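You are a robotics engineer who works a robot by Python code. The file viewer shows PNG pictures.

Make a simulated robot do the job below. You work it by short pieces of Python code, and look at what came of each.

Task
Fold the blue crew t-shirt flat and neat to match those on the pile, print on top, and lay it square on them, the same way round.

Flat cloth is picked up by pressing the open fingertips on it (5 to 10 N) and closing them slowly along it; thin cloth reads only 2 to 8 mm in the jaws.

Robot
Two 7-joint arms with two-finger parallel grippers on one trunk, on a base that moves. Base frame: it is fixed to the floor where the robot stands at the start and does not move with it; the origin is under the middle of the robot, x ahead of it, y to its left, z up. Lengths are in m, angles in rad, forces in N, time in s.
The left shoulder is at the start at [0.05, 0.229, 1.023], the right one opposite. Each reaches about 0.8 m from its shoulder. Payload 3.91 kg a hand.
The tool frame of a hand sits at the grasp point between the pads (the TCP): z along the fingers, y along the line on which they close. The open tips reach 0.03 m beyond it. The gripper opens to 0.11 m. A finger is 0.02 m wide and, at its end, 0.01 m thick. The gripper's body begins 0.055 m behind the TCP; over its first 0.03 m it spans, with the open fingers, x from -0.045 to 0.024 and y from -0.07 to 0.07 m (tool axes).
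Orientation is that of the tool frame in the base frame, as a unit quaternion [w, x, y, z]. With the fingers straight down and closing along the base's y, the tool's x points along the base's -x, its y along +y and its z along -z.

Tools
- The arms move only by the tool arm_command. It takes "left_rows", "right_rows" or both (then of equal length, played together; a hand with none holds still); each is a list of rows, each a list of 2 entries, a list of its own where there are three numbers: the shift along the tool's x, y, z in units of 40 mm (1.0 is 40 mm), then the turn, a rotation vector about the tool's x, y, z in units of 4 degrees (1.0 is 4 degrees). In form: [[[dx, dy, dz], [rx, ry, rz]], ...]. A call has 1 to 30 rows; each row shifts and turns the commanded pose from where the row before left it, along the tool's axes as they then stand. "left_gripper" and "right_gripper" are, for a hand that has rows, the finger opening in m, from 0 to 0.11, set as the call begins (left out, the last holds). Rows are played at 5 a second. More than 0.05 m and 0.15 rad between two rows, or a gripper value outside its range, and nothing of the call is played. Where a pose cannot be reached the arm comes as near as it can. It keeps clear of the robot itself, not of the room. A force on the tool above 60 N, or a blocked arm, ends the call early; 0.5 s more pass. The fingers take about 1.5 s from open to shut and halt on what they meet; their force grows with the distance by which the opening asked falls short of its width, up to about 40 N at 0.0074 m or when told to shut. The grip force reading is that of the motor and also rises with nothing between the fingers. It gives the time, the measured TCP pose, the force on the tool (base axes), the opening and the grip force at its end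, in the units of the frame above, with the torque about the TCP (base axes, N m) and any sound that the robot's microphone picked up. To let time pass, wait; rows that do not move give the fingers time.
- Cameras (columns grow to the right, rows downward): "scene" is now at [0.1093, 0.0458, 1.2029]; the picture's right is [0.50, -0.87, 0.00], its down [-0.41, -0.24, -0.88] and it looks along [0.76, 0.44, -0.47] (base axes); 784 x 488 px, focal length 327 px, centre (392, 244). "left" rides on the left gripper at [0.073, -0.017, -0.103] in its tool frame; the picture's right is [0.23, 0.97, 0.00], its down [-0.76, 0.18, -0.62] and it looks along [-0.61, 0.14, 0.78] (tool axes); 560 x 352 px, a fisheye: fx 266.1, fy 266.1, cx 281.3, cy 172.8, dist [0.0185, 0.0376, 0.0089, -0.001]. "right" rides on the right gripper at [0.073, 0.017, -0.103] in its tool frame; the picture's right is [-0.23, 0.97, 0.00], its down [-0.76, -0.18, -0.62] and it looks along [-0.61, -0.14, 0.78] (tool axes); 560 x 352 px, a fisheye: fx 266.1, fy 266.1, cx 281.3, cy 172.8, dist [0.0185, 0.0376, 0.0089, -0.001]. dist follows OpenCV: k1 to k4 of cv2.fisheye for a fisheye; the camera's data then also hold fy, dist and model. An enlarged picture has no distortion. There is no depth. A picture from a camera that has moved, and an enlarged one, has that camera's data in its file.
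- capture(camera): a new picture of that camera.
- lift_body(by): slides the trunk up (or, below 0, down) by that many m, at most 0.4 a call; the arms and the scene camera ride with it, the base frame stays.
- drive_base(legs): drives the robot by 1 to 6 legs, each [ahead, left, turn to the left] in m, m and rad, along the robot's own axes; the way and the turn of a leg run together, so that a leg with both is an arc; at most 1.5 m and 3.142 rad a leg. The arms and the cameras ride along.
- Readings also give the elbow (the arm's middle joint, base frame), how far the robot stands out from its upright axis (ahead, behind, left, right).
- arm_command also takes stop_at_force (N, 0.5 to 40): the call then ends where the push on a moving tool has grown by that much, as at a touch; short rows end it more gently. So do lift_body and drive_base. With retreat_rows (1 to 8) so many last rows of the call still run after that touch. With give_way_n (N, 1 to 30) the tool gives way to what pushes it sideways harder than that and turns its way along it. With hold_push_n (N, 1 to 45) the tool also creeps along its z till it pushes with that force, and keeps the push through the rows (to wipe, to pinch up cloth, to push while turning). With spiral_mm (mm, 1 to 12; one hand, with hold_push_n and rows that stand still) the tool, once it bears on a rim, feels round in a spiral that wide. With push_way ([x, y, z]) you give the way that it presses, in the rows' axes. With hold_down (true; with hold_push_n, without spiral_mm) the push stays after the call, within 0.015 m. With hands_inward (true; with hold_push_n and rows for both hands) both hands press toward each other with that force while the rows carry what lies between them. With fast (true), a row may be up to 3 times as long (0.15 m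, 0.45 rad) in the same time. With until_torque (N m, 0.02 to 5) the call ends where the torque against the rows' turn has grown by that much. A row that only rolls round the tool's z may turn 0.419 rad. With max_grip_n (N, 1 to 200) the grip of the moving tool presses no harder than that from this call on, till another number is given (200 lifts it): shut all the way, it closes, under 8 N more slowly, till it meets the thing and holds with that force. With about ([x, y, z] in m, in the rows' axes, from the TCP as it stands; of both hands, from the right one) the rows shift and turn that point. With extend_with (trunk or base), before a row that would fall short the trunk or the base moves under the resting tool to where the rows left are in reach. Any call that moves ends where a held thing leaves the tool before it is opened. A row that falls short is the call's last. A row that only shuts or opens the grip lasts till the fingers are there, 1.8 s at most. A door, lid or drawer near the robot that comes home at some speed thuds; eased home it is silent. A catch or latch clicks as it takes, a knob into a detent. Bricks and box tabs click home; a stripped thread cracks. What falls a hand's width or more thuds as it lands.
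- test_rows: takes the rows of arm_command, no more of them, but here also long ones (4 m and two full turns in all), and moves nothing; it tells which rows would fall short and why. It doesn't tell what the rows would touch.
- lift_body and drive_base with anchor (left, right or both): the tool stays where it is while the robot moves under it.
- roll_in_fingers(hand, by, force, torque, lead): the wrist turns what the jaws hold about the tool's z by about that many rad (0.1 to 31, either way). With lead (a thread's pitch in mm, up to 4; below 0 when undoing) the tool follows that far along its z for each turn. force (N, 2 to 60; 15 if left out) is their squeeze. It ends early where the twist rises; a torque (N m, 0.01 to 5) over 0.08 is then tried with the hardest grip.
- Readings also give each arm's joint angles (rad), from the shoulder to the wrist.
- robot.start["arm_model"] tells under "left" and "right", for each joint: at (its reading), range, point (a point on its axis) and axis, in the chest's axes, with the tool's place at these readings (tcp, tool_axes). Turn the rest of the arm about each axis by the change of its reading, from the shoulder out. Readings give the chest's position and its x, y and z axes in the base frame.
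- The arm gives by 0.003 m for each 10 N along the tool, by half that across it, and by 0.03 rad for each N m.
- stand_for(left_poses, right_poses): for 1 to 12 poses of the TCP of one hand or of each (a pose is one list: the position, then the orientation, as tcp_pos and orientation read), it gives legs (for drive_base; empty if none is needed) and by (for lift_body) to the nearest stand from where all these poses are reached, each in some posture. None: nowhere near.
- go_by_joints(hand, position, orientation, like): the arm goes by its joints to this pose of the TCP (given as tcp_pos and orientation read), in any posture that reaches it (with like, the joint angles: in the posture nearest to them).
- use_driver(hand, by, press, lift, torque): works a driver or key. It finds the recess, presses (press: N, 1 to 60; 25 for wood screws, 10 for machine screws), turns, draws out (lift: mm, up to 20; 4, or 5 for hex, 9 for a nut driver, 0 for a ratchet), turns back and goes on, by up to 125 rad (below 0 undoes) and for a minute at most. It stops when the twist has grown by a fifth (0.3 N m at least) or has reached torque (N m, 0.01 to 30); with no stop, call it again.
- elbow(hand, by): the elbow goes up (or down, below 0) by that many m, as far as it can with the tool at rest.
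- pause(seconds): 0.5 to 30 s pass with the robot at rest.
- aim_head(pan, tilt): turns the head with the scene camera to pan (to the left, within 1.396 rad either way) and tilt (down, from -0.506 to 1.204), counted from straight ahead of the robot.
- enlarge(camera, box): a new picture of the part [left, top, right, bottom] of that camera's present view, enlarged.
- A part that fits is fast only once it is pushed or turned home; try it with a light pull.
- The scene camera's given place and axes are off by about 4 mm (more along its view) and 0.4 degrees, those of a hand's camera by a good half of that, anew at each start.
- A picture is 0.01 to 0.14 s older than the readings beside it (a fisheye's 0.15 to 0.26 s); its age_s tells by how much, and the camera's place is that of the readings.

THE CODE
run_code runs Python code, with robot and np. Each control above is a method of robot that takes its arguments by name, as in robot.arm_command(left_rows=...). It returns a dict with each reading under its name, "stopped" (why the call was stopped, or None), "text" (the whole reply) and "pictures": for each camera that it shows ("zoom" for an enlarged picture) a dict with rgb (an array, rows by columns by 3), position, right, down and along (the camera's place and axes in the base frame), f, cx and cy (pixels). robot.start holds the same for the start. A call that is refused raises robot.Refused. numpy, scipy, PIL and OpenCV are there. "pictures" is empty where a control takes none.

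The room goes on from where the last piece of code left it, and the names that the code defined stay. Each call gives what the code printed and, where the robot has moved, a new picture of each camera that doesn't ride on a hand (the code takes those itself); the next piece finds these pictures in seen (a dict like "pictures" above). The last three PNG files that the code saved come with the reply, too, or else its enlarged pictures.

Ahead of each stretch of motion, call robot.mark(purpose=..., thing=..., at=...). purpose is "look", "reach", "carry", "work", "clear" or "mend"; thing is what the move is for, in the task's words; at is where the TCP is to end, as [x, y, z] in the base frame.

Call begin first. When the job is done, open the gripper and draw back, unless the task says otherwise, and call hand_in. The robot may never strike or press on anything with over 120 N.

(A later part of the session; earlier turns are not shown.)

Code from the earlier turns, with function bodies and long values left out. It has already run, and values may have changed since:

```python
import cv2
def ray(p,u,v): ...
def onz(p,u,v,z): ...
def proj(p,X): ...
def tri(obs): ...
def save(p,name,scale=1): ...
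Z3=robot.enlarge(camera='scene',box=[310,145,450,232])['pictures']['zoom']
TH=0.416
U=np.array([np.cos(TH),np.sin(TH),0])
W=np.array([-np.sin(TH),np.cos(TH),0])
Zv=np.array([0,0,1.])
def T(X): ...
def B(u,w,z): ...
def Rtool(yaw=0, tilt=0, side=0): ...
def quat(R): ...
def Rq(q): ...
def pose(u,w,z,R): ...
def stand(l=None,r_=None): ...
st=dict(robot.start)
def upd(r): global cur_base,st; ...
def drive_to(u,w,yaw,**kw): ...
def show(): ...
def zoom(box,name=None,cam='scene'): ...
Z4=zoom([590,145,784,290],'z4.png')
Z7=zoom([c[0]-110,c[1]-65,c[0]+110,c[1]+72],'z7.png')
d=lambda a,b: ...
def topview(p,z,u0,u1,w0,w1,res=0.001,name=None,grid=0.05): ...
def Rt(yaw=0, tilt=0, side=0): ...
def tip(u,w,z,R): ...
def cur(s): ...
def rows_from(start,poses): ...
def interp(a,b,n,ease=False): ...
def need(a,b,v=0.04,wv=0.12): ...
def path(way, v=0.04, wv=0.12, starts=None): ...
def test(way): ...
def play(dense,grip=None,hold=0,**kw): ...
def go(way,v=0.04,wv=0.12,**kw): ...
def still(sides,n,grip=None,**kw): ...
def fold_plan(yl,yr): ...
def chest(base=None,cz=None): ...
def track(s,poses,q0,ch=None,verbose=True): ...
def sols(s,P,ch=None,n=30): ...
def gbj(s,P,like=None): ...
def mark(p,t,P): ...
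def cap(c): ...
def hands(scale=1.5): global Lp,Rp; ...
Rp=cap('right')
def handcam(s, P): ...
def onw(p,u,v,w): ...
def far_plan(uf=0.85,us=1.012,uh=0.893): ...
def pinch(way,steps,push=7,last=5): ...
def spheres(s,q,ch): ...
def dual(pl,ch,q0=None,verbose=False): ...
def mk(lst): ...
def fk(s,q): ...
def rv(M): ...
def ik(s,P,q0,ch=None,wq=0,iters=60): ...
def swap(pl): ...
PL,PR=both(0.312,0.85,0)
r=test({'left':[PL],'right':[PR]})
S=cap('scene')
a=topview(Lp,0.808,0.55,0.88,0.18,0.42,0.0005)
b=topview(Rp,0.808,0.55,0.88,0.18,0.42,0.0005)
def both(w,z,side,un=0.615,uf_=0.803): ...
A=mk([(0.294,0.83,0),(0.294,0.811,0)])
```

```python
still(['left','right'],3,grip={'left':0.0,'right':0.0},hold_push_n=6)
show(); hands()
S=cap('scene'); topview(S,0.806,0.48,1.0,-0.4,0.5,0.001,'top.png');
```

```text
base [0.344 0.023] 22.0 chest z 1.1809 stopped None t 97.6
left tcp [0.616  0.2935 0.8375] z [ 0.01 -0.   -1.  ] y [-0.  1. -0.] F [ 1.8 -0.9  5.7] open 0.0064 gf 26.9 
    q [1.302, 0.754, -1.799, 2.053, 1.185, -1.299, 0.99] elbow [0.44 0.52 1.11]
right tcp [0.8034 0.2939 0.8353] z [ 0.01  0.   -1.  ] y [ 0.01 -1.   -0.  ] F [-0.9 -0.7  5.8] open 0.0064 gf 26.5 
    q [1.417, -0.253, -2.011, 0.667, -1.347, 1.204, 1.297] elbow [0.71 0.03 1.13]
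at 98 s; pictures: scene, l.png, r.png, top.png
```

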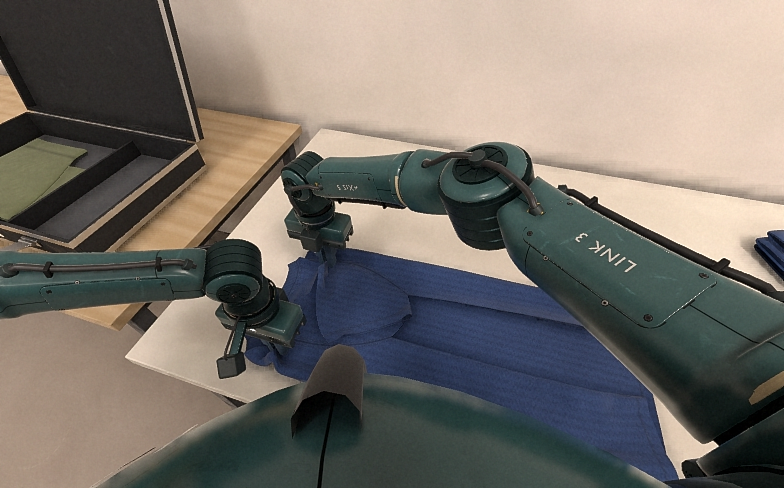

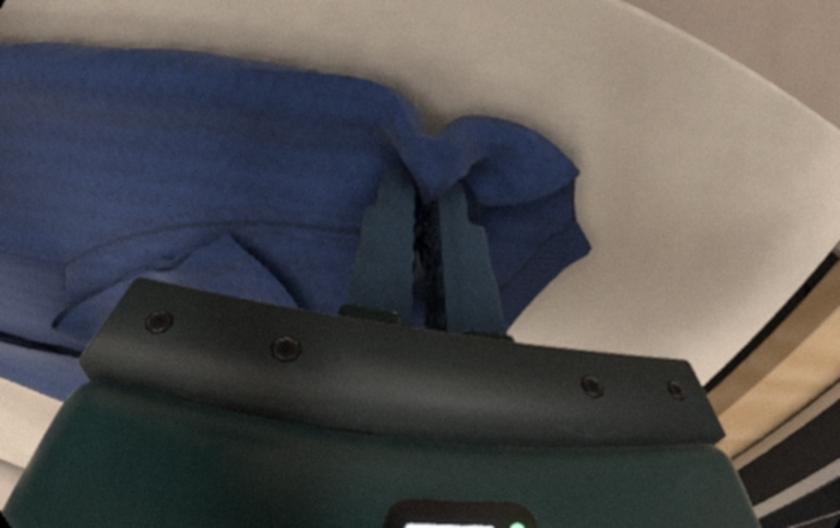

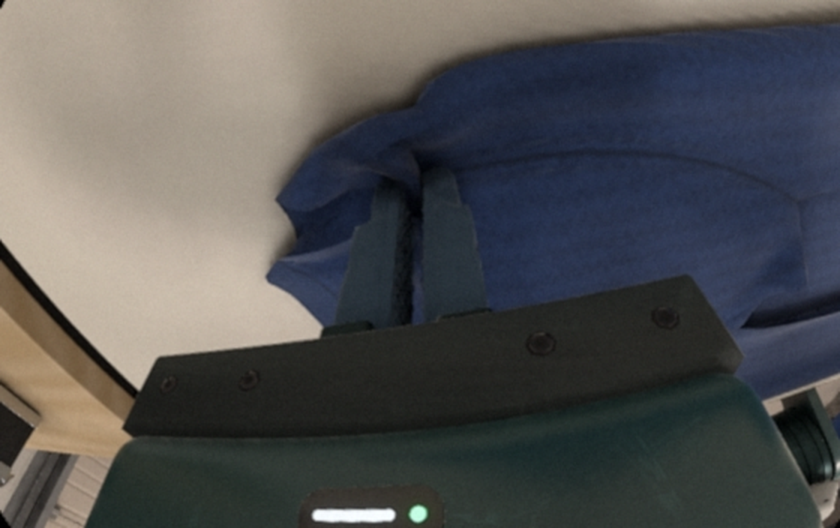

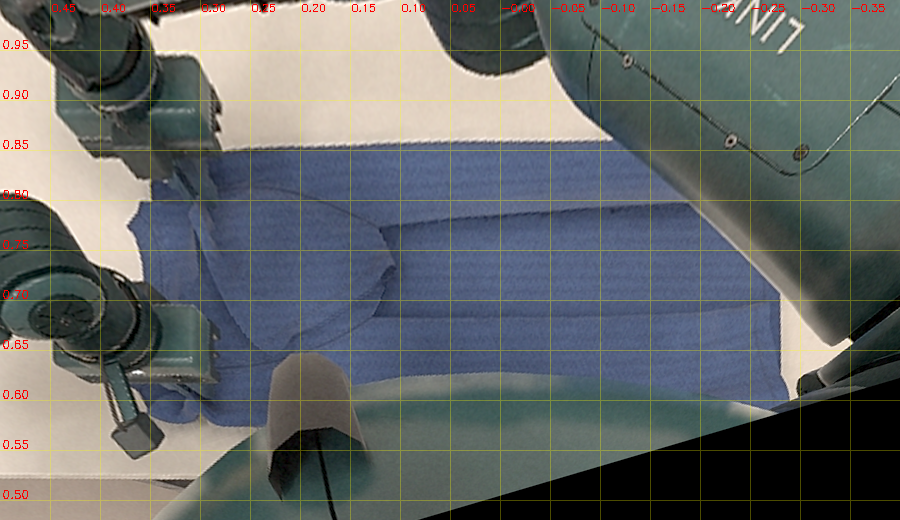

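```python
A=mk([(0.28,0.865,10),(0.245,0.93,22),(0.185,0.995,30)])
mark('work','fold the collar half of the blue t-shirt over onto the hem half',both(-0.18,0.85,25)[0])
go(A,v=0.035)
Sa=cap('scene'); save(Sa,'a.png')
x,y,h=st['robot x, y, heading']; b=T([x,y,0])
drive_to(b[0],b[1]-0.26,np.degrees(h-TH))
Sb=cap('scene'); save(Sb,'b.png'); show()
Bp=mk([(-0.135,0.93,28),(-0.168,0.88,26)])
r=test(Bp)
if 'every row' in r['text']: go(Bp,v=0.03)
show(); Lp=cap('left');Rp=cap('right'); save(np.vstack([Lp['rgb'],Rp['rgb']]),'lr.png',1.3)
```

```text
base [ 0.346 -0.236] 22.5 chest z 1.1817 stopped None t 103.7
left tcp [ 0.616  -0.0888  1.0171] z [-0.01  0.5  -0.87] y [0.   0.87 0.5 ] F [1.3 0.1 0.2] open 0.0059 gf 25.0 
    q [1.923, 0.031, -1.833, 2.005, 1.775, -1.728, 1.497] elbow [0.58 0.1  1.28]
right tcp [ 0.8034 -0.0884  1.0182] z [ 0.    0.5  -0.87] y [-0.   -0.87 -0.5 ] F [-1.4  0.3 -1.1] open 0.0059 gf 24.8 
    q [1.799, 0.595, -1.855, 1.799, -1.407, 0.862, 1.546] elbow [ 0.78 -0.48  1.24]
every row is in reach
base [ 0.345 -0.236] 22.5 chest z 1.1817 stopped None t 106.0
left tcp [ 0.6155 -0.1814  0.9072] z [ 0.    0.44 -0.9 ] y [-0.    0.9   0.44] F [ 1.4  0.  -0.4] open 0.0059 gf 25.0 
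    q [1.686, -0.286, -1.976, 1.763, 1.627, -1.576, 1.627] elbow [0.61 0.01 1.21]
right tcp [ 0.8029 -0.1823  0.9067] z [-0.    0.44 -0.9 ] y [-0.   -0.9  -0.44] F [-1.3  0.3 -0.8] open 0.0059 gf 24.6 
    q [1.665, 0.806, -2.035, 1.923, -1.604, 0.723, 1.48] elbow [ 0.77 -0.54  1.19]
at 107 s; pictures: scene, a.png, b.png, lr.png
```

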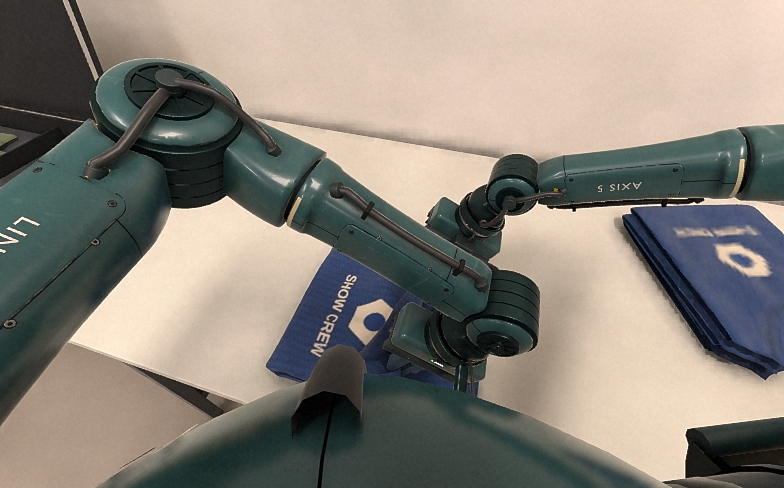

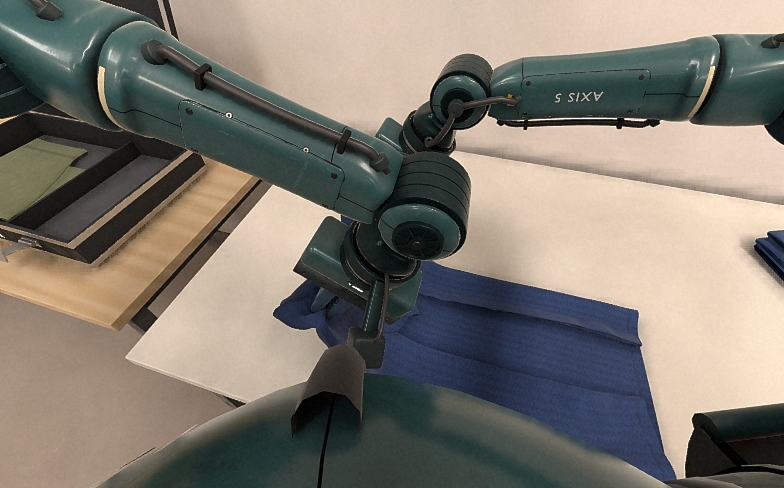

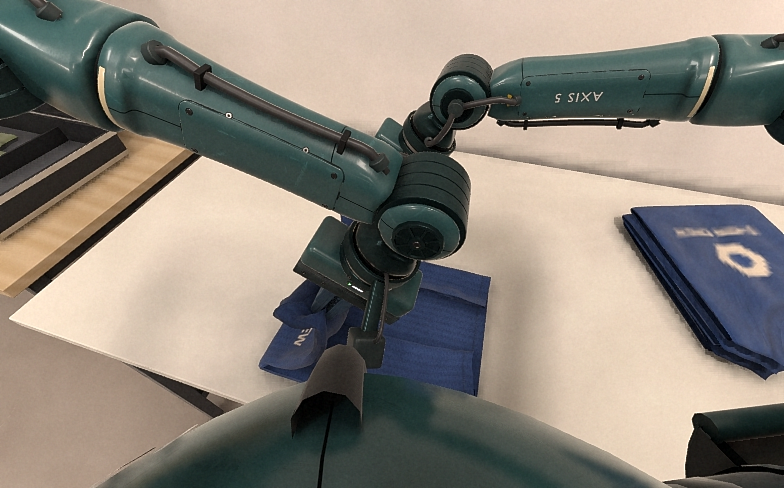

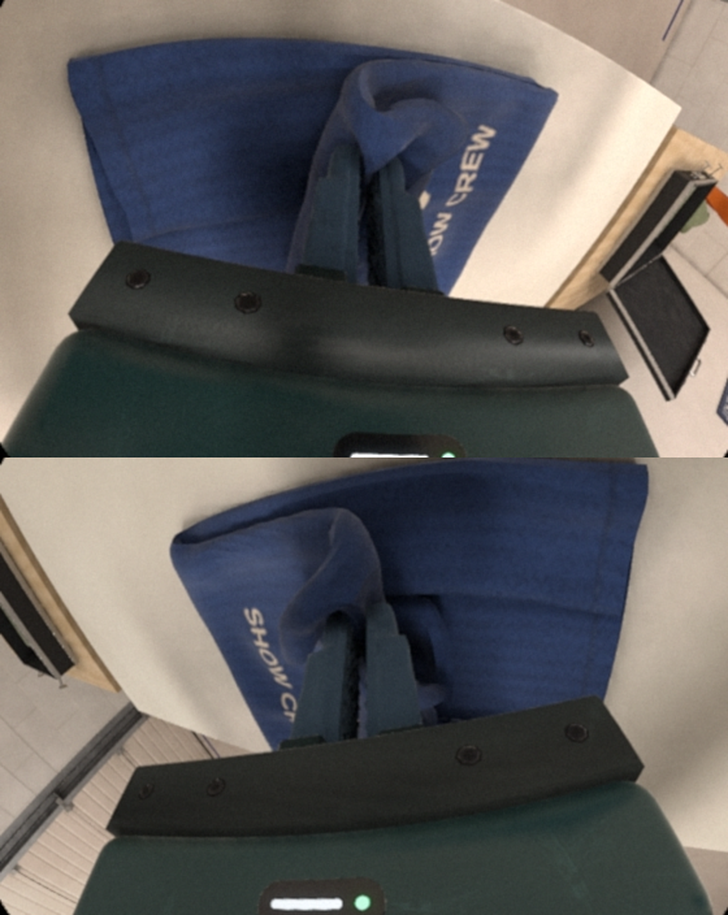

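```python
S=cap('scene')
a=topview(S,0.812,0.52,0.92,-0.36,0.12,0.0008); b=topview(Lp,0.812,0.52,0.92,-0.36,0.12,0.0008); c=topview(Rp,0.812,0.52,0.92,-0.36,0.12,0.0008)
save(np.vstack([np.hstack([a,b]),np.hstack([c,c*0])]),'top.png')
def zh(cam,box,name,g=0.6):
    p=robot.enlarge(camera=cam,box=list(box))['pictures']['zoom']; save((255*(p['rgb']/255.)**g).astype(np.uint8),name); return p
zh('right',[120,0,420,220],'z1.png'); zh('left',[150,10,440,230],'z2.png');
```

```text
at 107 s; pictures: top.png, z1.png, z2.png
```

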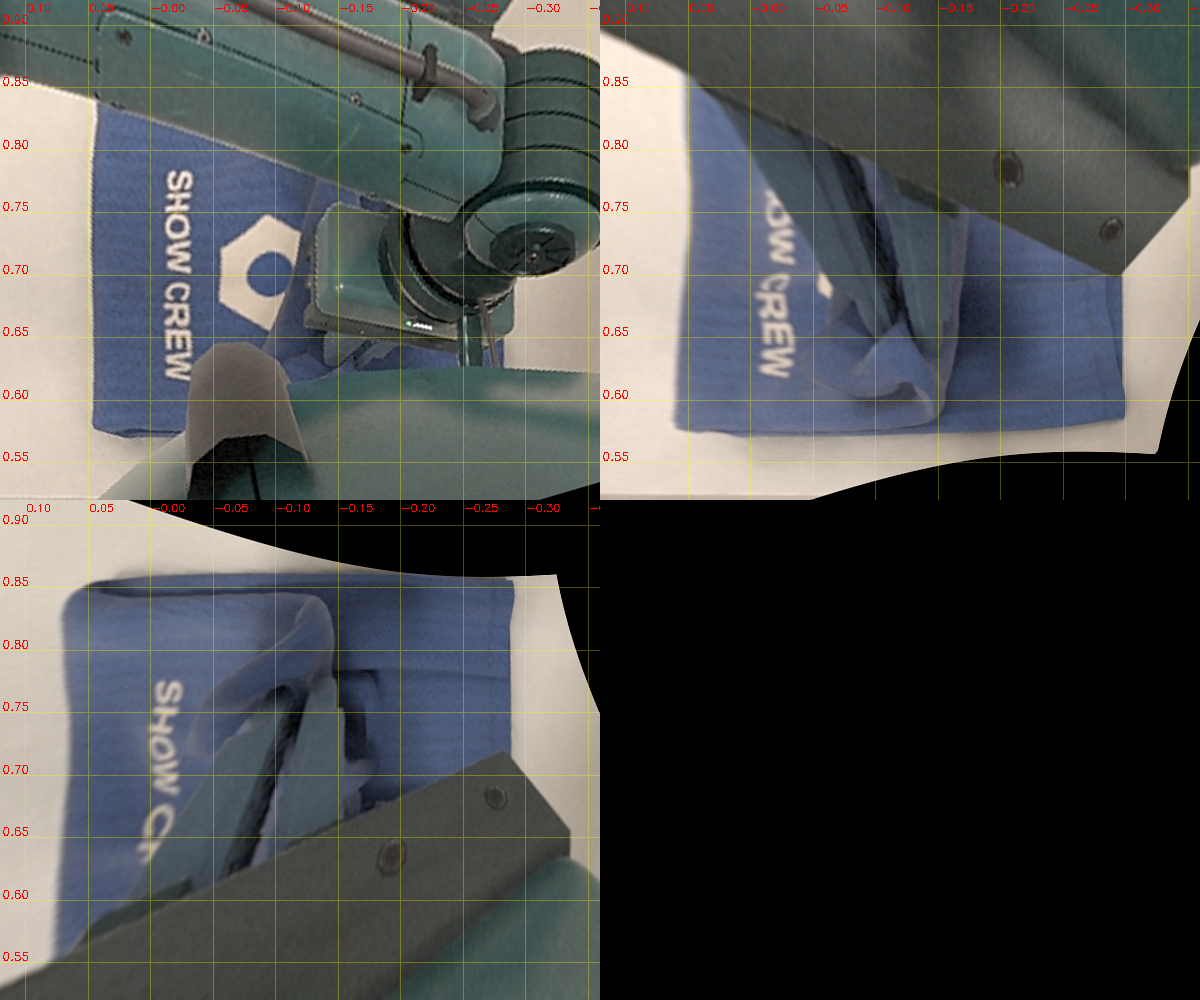

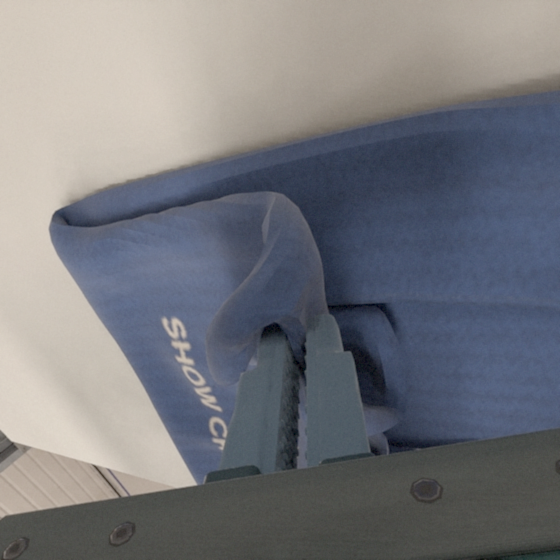

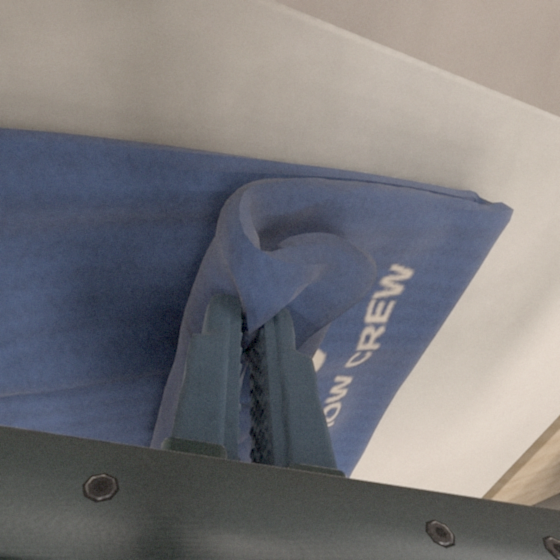

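```python
def both(w,z,side,un=0.616,uf_=0.802): return tip(un,w,z,Rt(0,0,side)),tip(uf_,w,z,Rt(180,0,side))
Bp=mk([(-0.185,0.85,24)])
r=test(Bp)
go(Bp,v=0.015)
mark('clear','blue t-shirt',Bp['left'][-1])
still(['left','right'],2,grip={'left':0.05,'right':0.05})
go(mk([(-0.192,0.862,12)]),v=0.012)
go(mk([(-0.185,0.856,-4)]),v=0.012,grip={'left':0.11,'right':0.11})
show(); hands(); S=cap('scene')
```

```text
every row is in reach
base [ 0.345 -0.236] 22.5 chest z 1.1807 stopped None t 112.1
left tcp [ 0.6154 -0.1822  0.8856] z [ 0.   -0.07 -1.  ] y [ 0.    1.   -0.07] F [ 0.5 -0.1 -0.4] open 0.11 gf 0.1 
    q [1.518, 0.091, -1.885, 1.983, 1.389, -1.229, 1.536] elbow [0.59 0.12 1.16]
right tcp [ 0.8013 -0.1841  0.8859] z [ 0.   -0.06 -1.  ] y [ 0.   -1.    0.06] F [0.  0.1 0. ] open 0.1095 gf 0.0 
    q [1.71, 0.475, -2.093, 1.719, -1.51, 1.162, 1.583] elbow [ 0.78 -0.44  1.21]
at 112 s; pictures: scene, l.png, r.png
```

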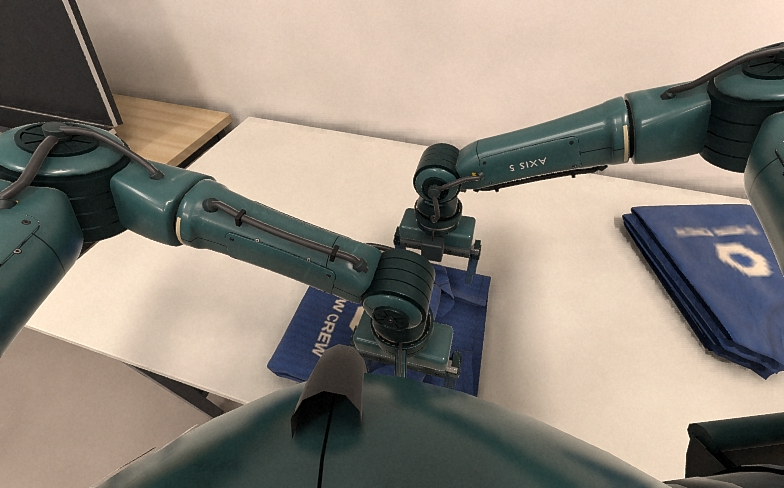

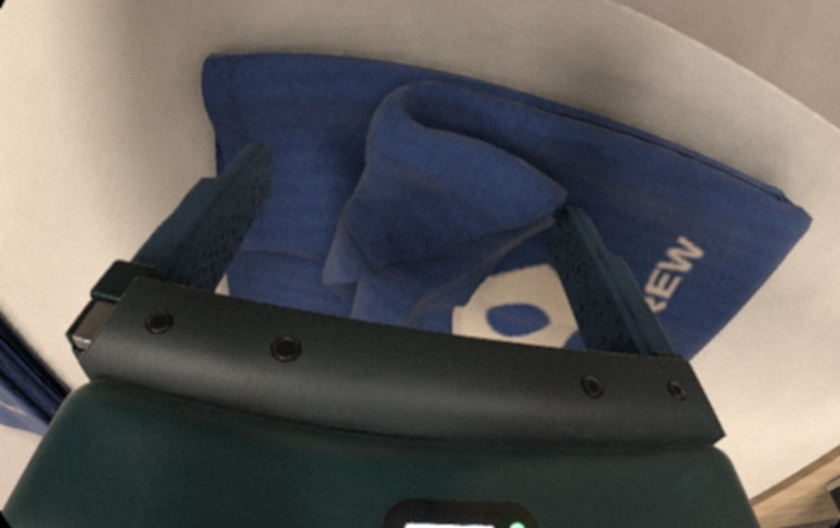

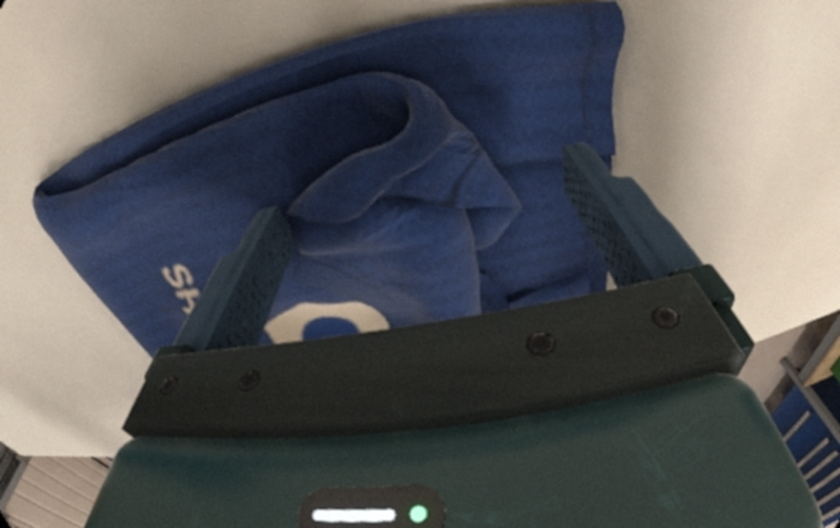

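```python
a=topview(Lp,0.825,0.54,0.90,-0.32,0.06,0.0006); b=topview(Rp,0.825,0.54,0.90,-0.32,0.06,0.0006)
save(np.hstack([a,b]),'top.png')
zh('left',[180,30,420,230],'z1.png'); zh('right',[150,20,390,230],'z2.png');
```

```text
at 112 s; pictures: top.png, z1.png, z2.png
```

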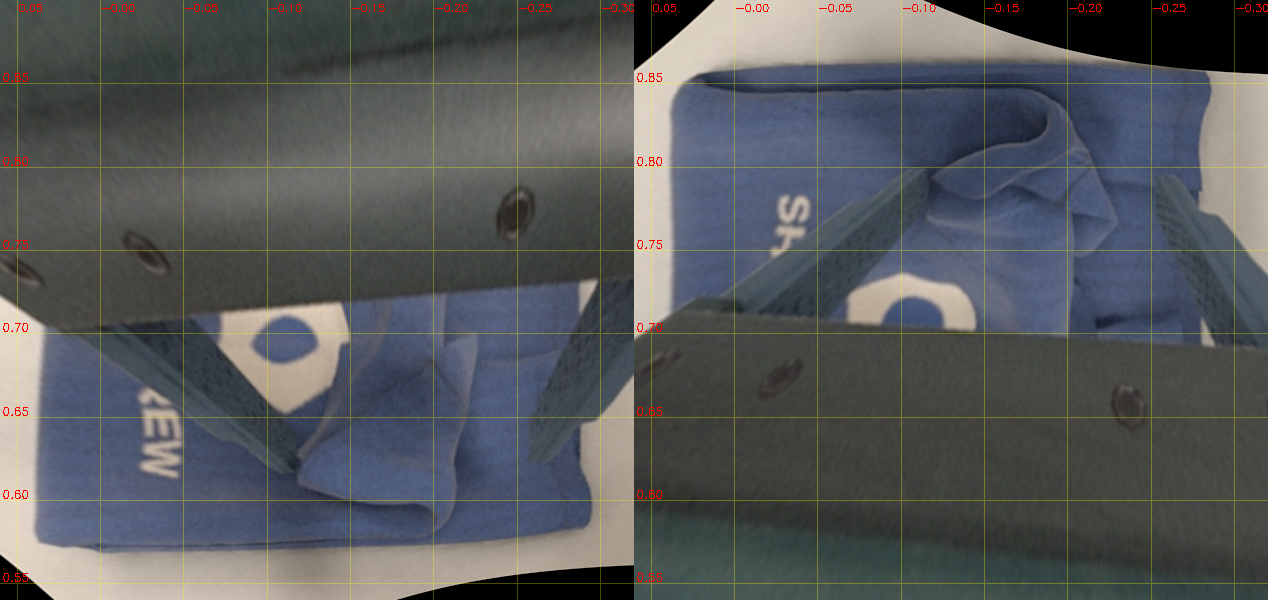

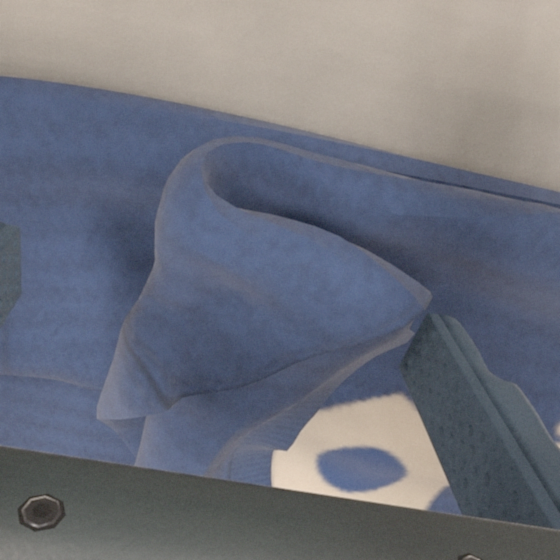

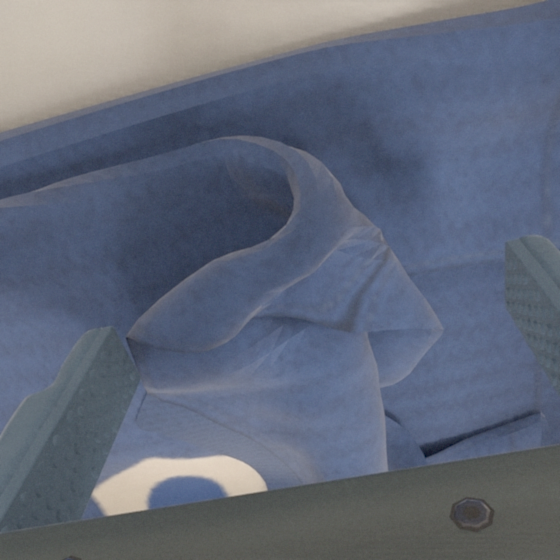

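```python
Zs=zoom([250,240,500,400],'z1.png')
def stereo(p,q,uv,half=9,zs=np.arange(0.80,0.87,0.0005)):
    # height at table point seen at pixel uv of p, by matching flat patches
    best=[]
    for z in zs:
        X=T(onz(p,*uv,z)); g=np.linspace(-0.02,0.02,25); UU,WW=np.meshgrid(X[0]+g,X[1]+g)
        P=(UU[...,None]*U+WW[...,None]*W+z*Zv).reshape(-1,3); v=[]
        for c in(p,q):
            px=proj(c,P).reshape(25,25,2).astype(np.float32); a=cv2.remap(cv2.cvtColor(c['rgb'],cv2.COLOR_RGB2GRAY).astype(np.float32),px[...,0],px[...,1],cv2.INTER_LINEAR); a=cv2.GaussianBlur(a,(0,0),0.8); a-=a.mean(); v.append(a/(np.linalg.norm(a)+1e-6))
        best.append(((v[0]*v[1]).sum(),X))
    b=max(best,key=lambda t:t[0]); return round(float(b[0]),2),b[1].round(3)
print('REW',stereo(Lp,Zs,(678/1.5,272/1.5)))
print('logo',stereo(Lp,Rp,(518/1.5,310/1.5)))
print('fold corner near',T(tri([(Lp,811/1.5,218/1.5),(S,266,365)])[0]).round(3))
```

```text
REW (0.62, array([ 0.642, -0.021,  0.814]))
logo (0.29, array([ 0.711, -0.101,  0.8  ]))
fold corner near [0.576 0.039 0.823]
at 112 s; pictures: z1.png
```

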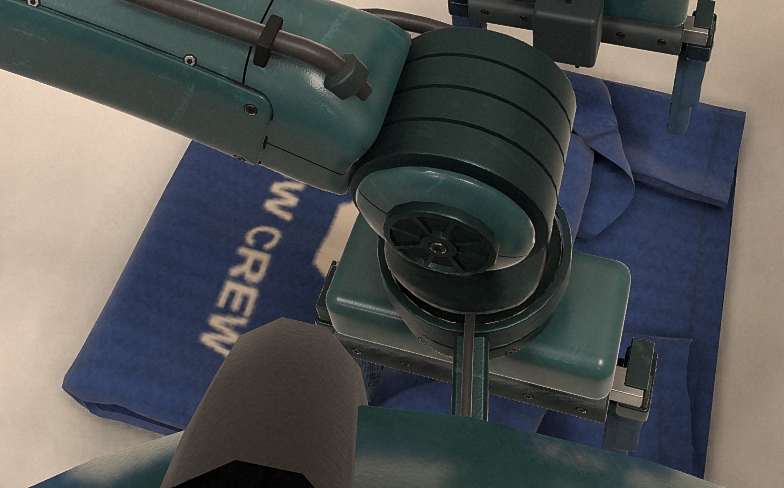

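```python
def both(w,z,side,un=0.618,uf_=0.795): return tip(un,w,z,Rt(0,0,side)),tip(uf_,w,z,Rt(180,0,side))
mark('work','roll the turned-back collar end of the blue t-shirt flat',both(-0.29,0.83,-4)[0])
go(mk([(-0.160,0.852,-4),(-0.155,0.831,-4)]),v=0.012)
La,Ra=cap('left'),cap('right')
x,y,h=st['robot x, y, heading']; b=T([x,y,0])
drive_to(b[0],b[1]-0.115,np.degrees(h-TH))
show(); hands(); save(np.hstack([La['rgb'],Ra['rgb']]),'a.png')
```

```text
base [ 0.342 -0.349] 22.5 chest z 1.1813 stopped None t 120.5
left tcp [ 0.6173 -0.2673  0.8608] z [ 0.   -0.07 -1.  ] y [ 0.    1.   -0.07] F [ 0.6  0.1 -0.1] open 0.11 gf 0.0 
    q [1.494, 0.169, -1.95, 1.99, 1.337, -1.175, 1.485] elbow [0.57 0.03 1.15]
right tcp [ 0.7948 -0.2665  0.8606] z [-0.   -0.07 -1.  ] y [ 0.   -1.    0.07] F [0.1 0.3 0.1] open 0.1095 gf 0.1 
    q [1.637, 0.358, -2.084, 1.604, -1.513, 1.152, 1.599] elbow [ 0.78 -0.52  1.19]
at 121 s; pictures: scene, l.png, r.png, a.png
```

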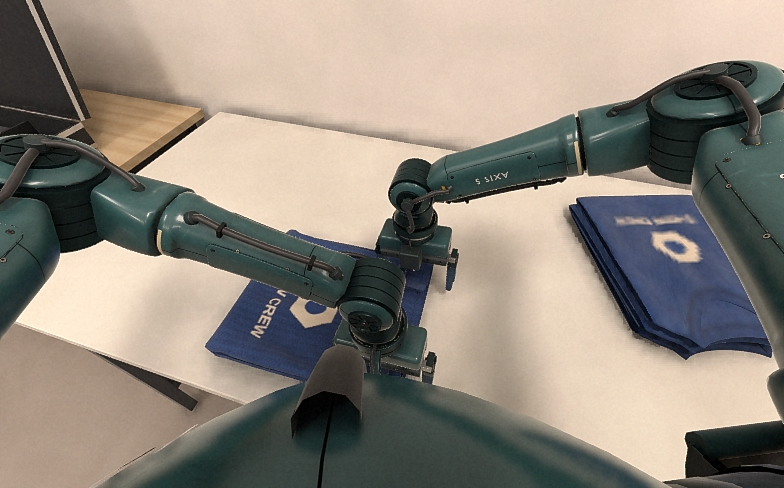

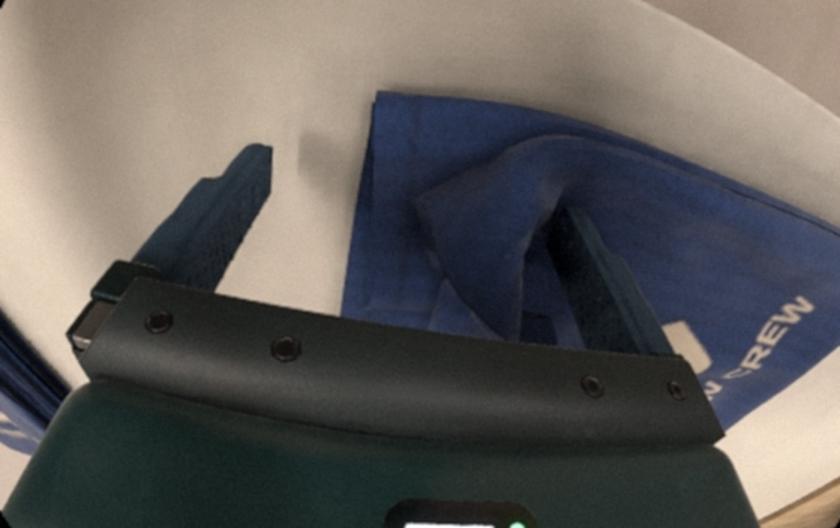

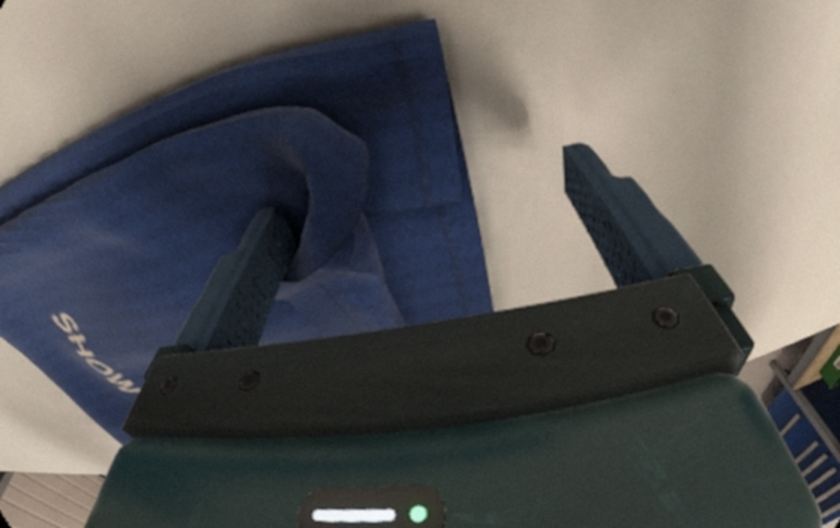

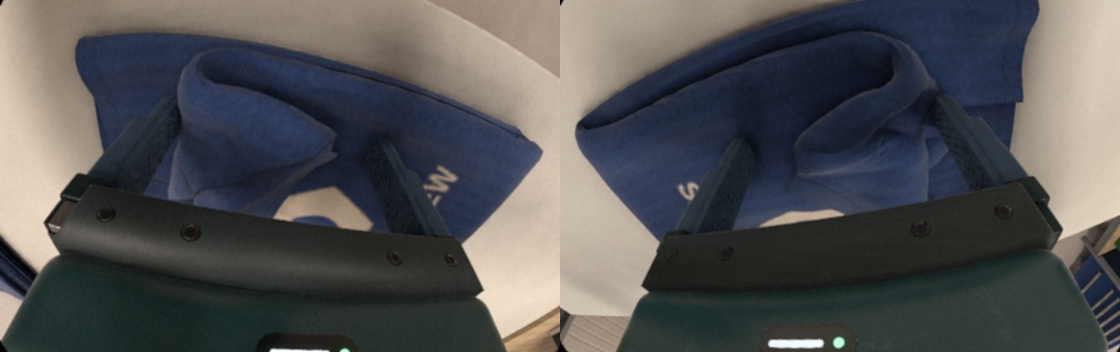

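```python
Bp=mk([(-0.312,0.831,-4)]); test(Bp)
go(Bp,v=0.012)
show(); hands(); Zs=zoom([190,200,480,400],'z1.png')
```

```text
every row is in reach
base [ 0.342 -0.349] 22.5 chest z 1.1813 stopped None t 122.3
left tcp [ 0.6175 -0.3104  0.8615] z [ 0.   -0.07 -1.  ] y [ 0.    1.   -0.07] F [ 0.4  0.  -0.1] open 0.11 gf 0.1 
    q [1.463, 0.037, -1.918, 1.915, 1.344, -1.21, 1.543] elbow [ 0.59 -0.01  1.14]
right tcp [ 0.7949 -0.3102  0.8606] z [-0.   -0.07 -1.  ] y [ 0.   -1.    0.07] F [-0.1  0.3  0.3] open 0.1095 gf 0.0 
    q [1.663, 0.487, -2.119, 1.731, -1.562, 1.131, 1.6] elbow [ 0.78 -0.56  1.2 ]
at 123 s; pictures: scene, l.png, r.png, z1.png
```

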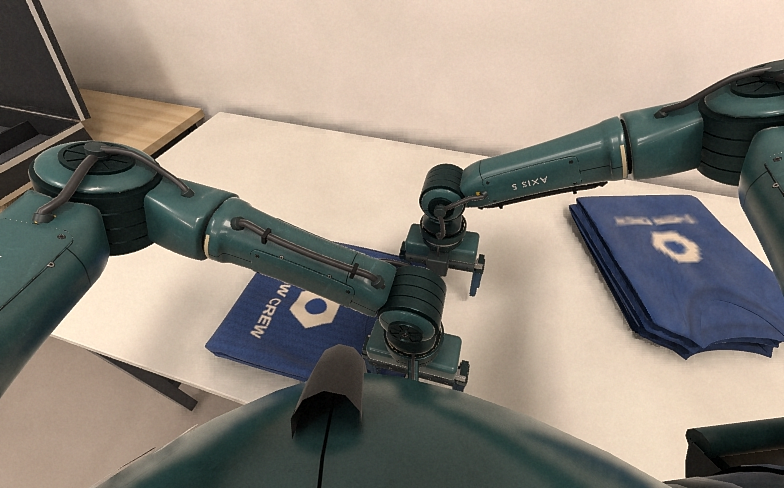

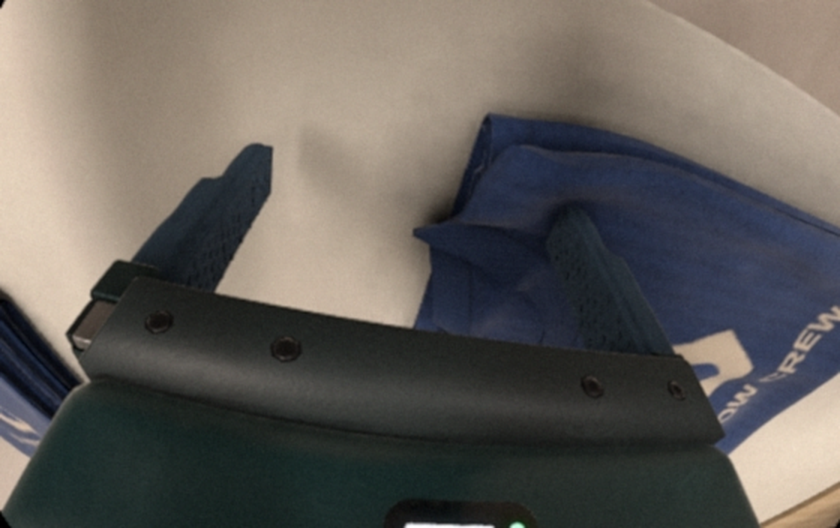

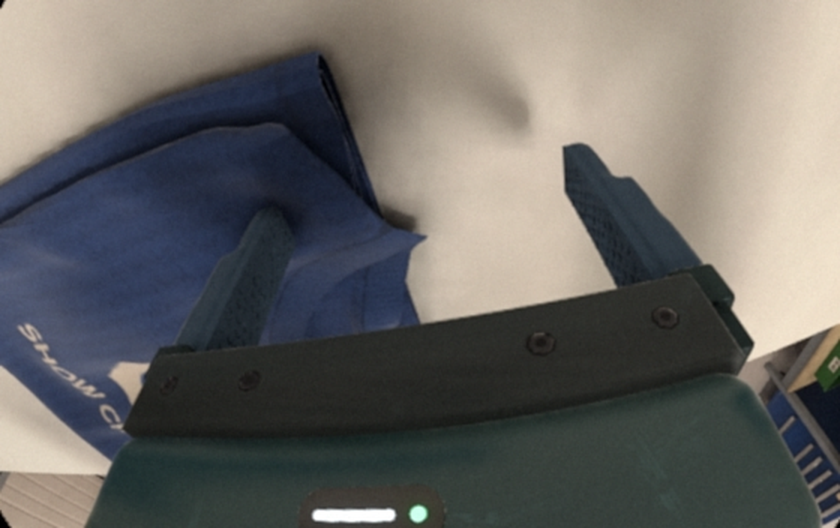

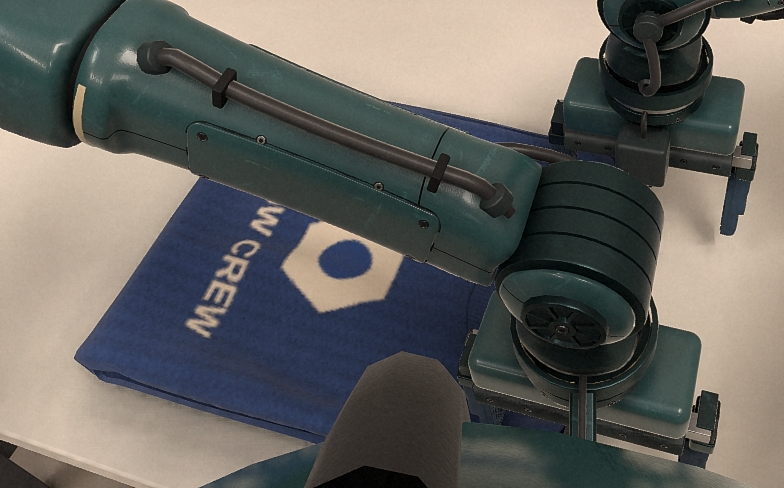

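```python
Hh=mk([(-0.305,0.852,-3),(-0.225,0.875,0)])
mark('reach','collar end of the folded blue t-shirt',Hh['left'][-1])
go(Hh,v=0.025,grip={'left':0.075,'right':0.075})
show(); Lp=cap('left');Rp=cap('right'); save(np.hstack([Lp['rgb'],Rp['rgb']]),'lr.png',1.3)
a=topview(Lp,0.818,0.54,0.90,-0.35,0.07,0.0007); b=topview(Rp,0.818,0.54,0.90,-0.35,0.07,0.0007)
save(np.hstack([a,b]),'top.png')
Z8=zoom([550,180,784,370],'z1.png')
```

```text
base [ 0.342 -0.349] 22.5 chest z 1.1834 stopped None t 124.3
left tcp [ 0.6183 -0.2244  0.9045] z [-0.01  0.   -1.  ] y [0. 1. 0.] F [ 0.6  0.1 -0.4] open 0.075 gf 0.1 
    q [1.597, 0.278, -1.902, 2.072, 1.438, -1.276, 1.419] elbow [0.56 0.06 1.19]
right tcp [ 0.7947 -0.2254  0.9053] z [ 0.  0. -1.] y [-0.01 -1.    0.  ] F [-0.1  0.5 -0.1] open 0.0756 gf 0.1 
    q [1.688, 0.309, -2.011, 1.566, -1.449, 1.171, 1.6] elbow [ 0.78 -0.5   1.21]
at 124 s; pictures: scene, lr.png, top.png, z1.png
```

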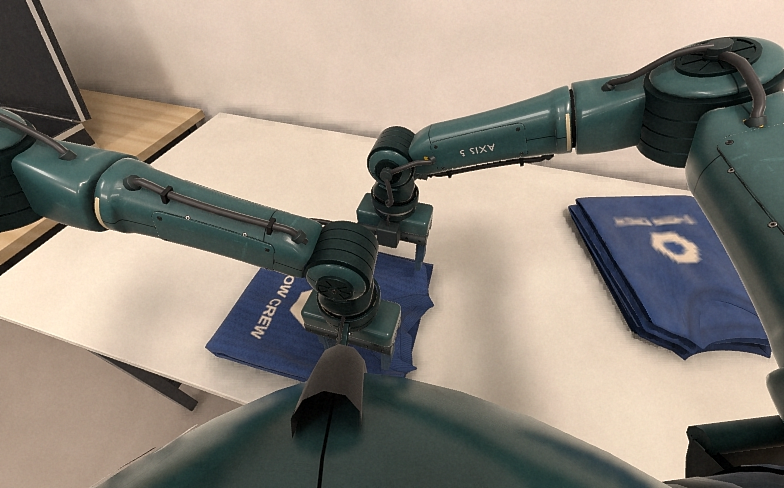

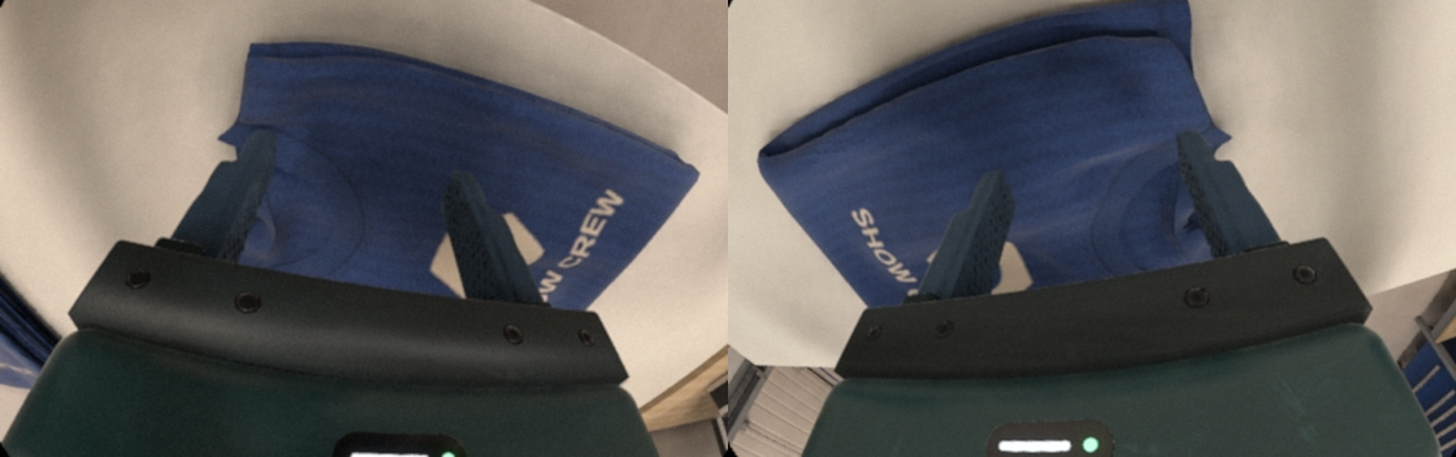

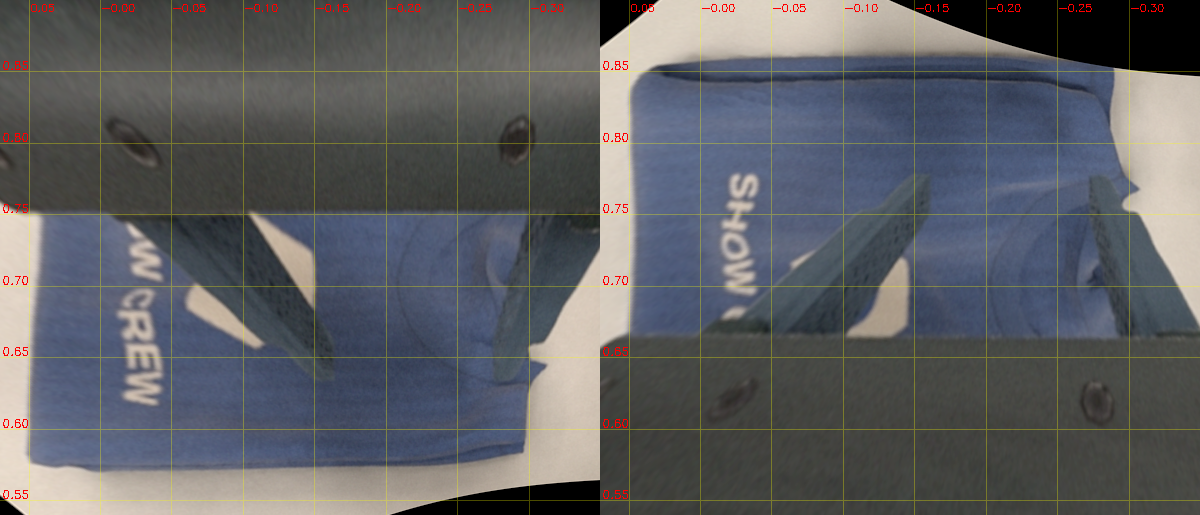

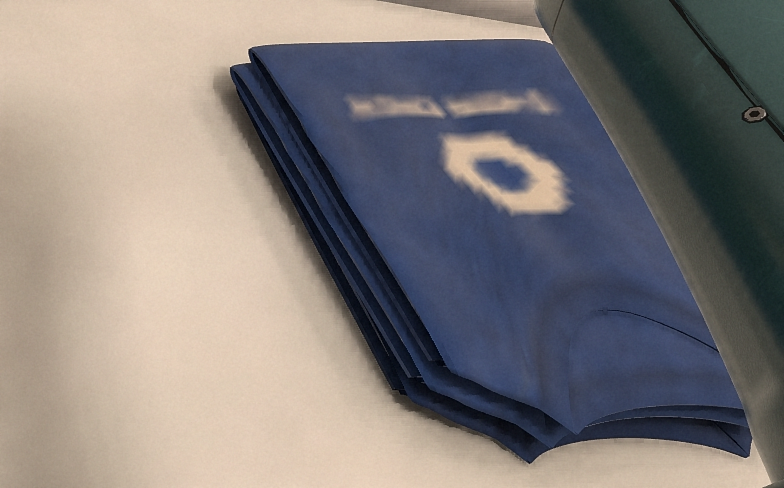

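```python
for k,o in {'t fold left':[(Z3,74,215),(Z4,187,98),(Z7,128,194),(Z8,249,51)],
 't sh left':[(Z3,485,323),(Z4,648,345),(Z7,447,351),(Z8,437,366)],
 'b sh left':[(Z3,482,393),(Z4,600,404),(Z7,430,396),(Z8,396,392)],
 't neck l':[(Z3,618,311),(Z7,551,347),(Z8,578,434)],
 'b neck l':[(Z3,617,380),(Z7,535,394),(Z8,531,463)],
 'b neck r':[(Z3,731,304),(Z7,619,317),(Z8,750,457)],
 'logo':[(Z3,399,196),(Z4,539,162),(Z7,367,201),(Z8,502,174)]}.items():
    X,e=tri(o); print(k,T(X).round(3),np.round(e,4))
a=topview(Z8,0.848,0.74,1.24,-0.95,-0.50,0.0008); b=topview(Z7,0.848,0.74,1.24,-0.95,-0.50,0.0008); save(np.hstack([a,b]),'top.png')
zh('right',[250,60,430,220],'z1.png'); zh('left',[140,60,320,220],'z2.png');
```

```text
t fold left [ 1.106 -0.557  0.844] [0.0031 0.0031 0.0022 0.0037]
t sh left [ 0.822 -0.655  0.837] [0.0027 0.0045 0.0019 0.0048]
b sh left [ 0.82  -0.651  0.798] [0.0026 0.0032 0.002  0.0036]
t neck l [ 0.791 -0.726  0.839] [0.0004 0.0021 0.0024]
b neck l [ 0.788 -0.723  0.799] [0.0004 0.002  0.002 ]
b neck r [ 0.833 -0.86   0.799] [0.0006 0.0024 0.0026]
logo [ 1.004 -0.731  0.847] [0.0037 0.0027 0.0021 0.0029]
at 124 s; pictures: top.png, z1.png, z2.png
```

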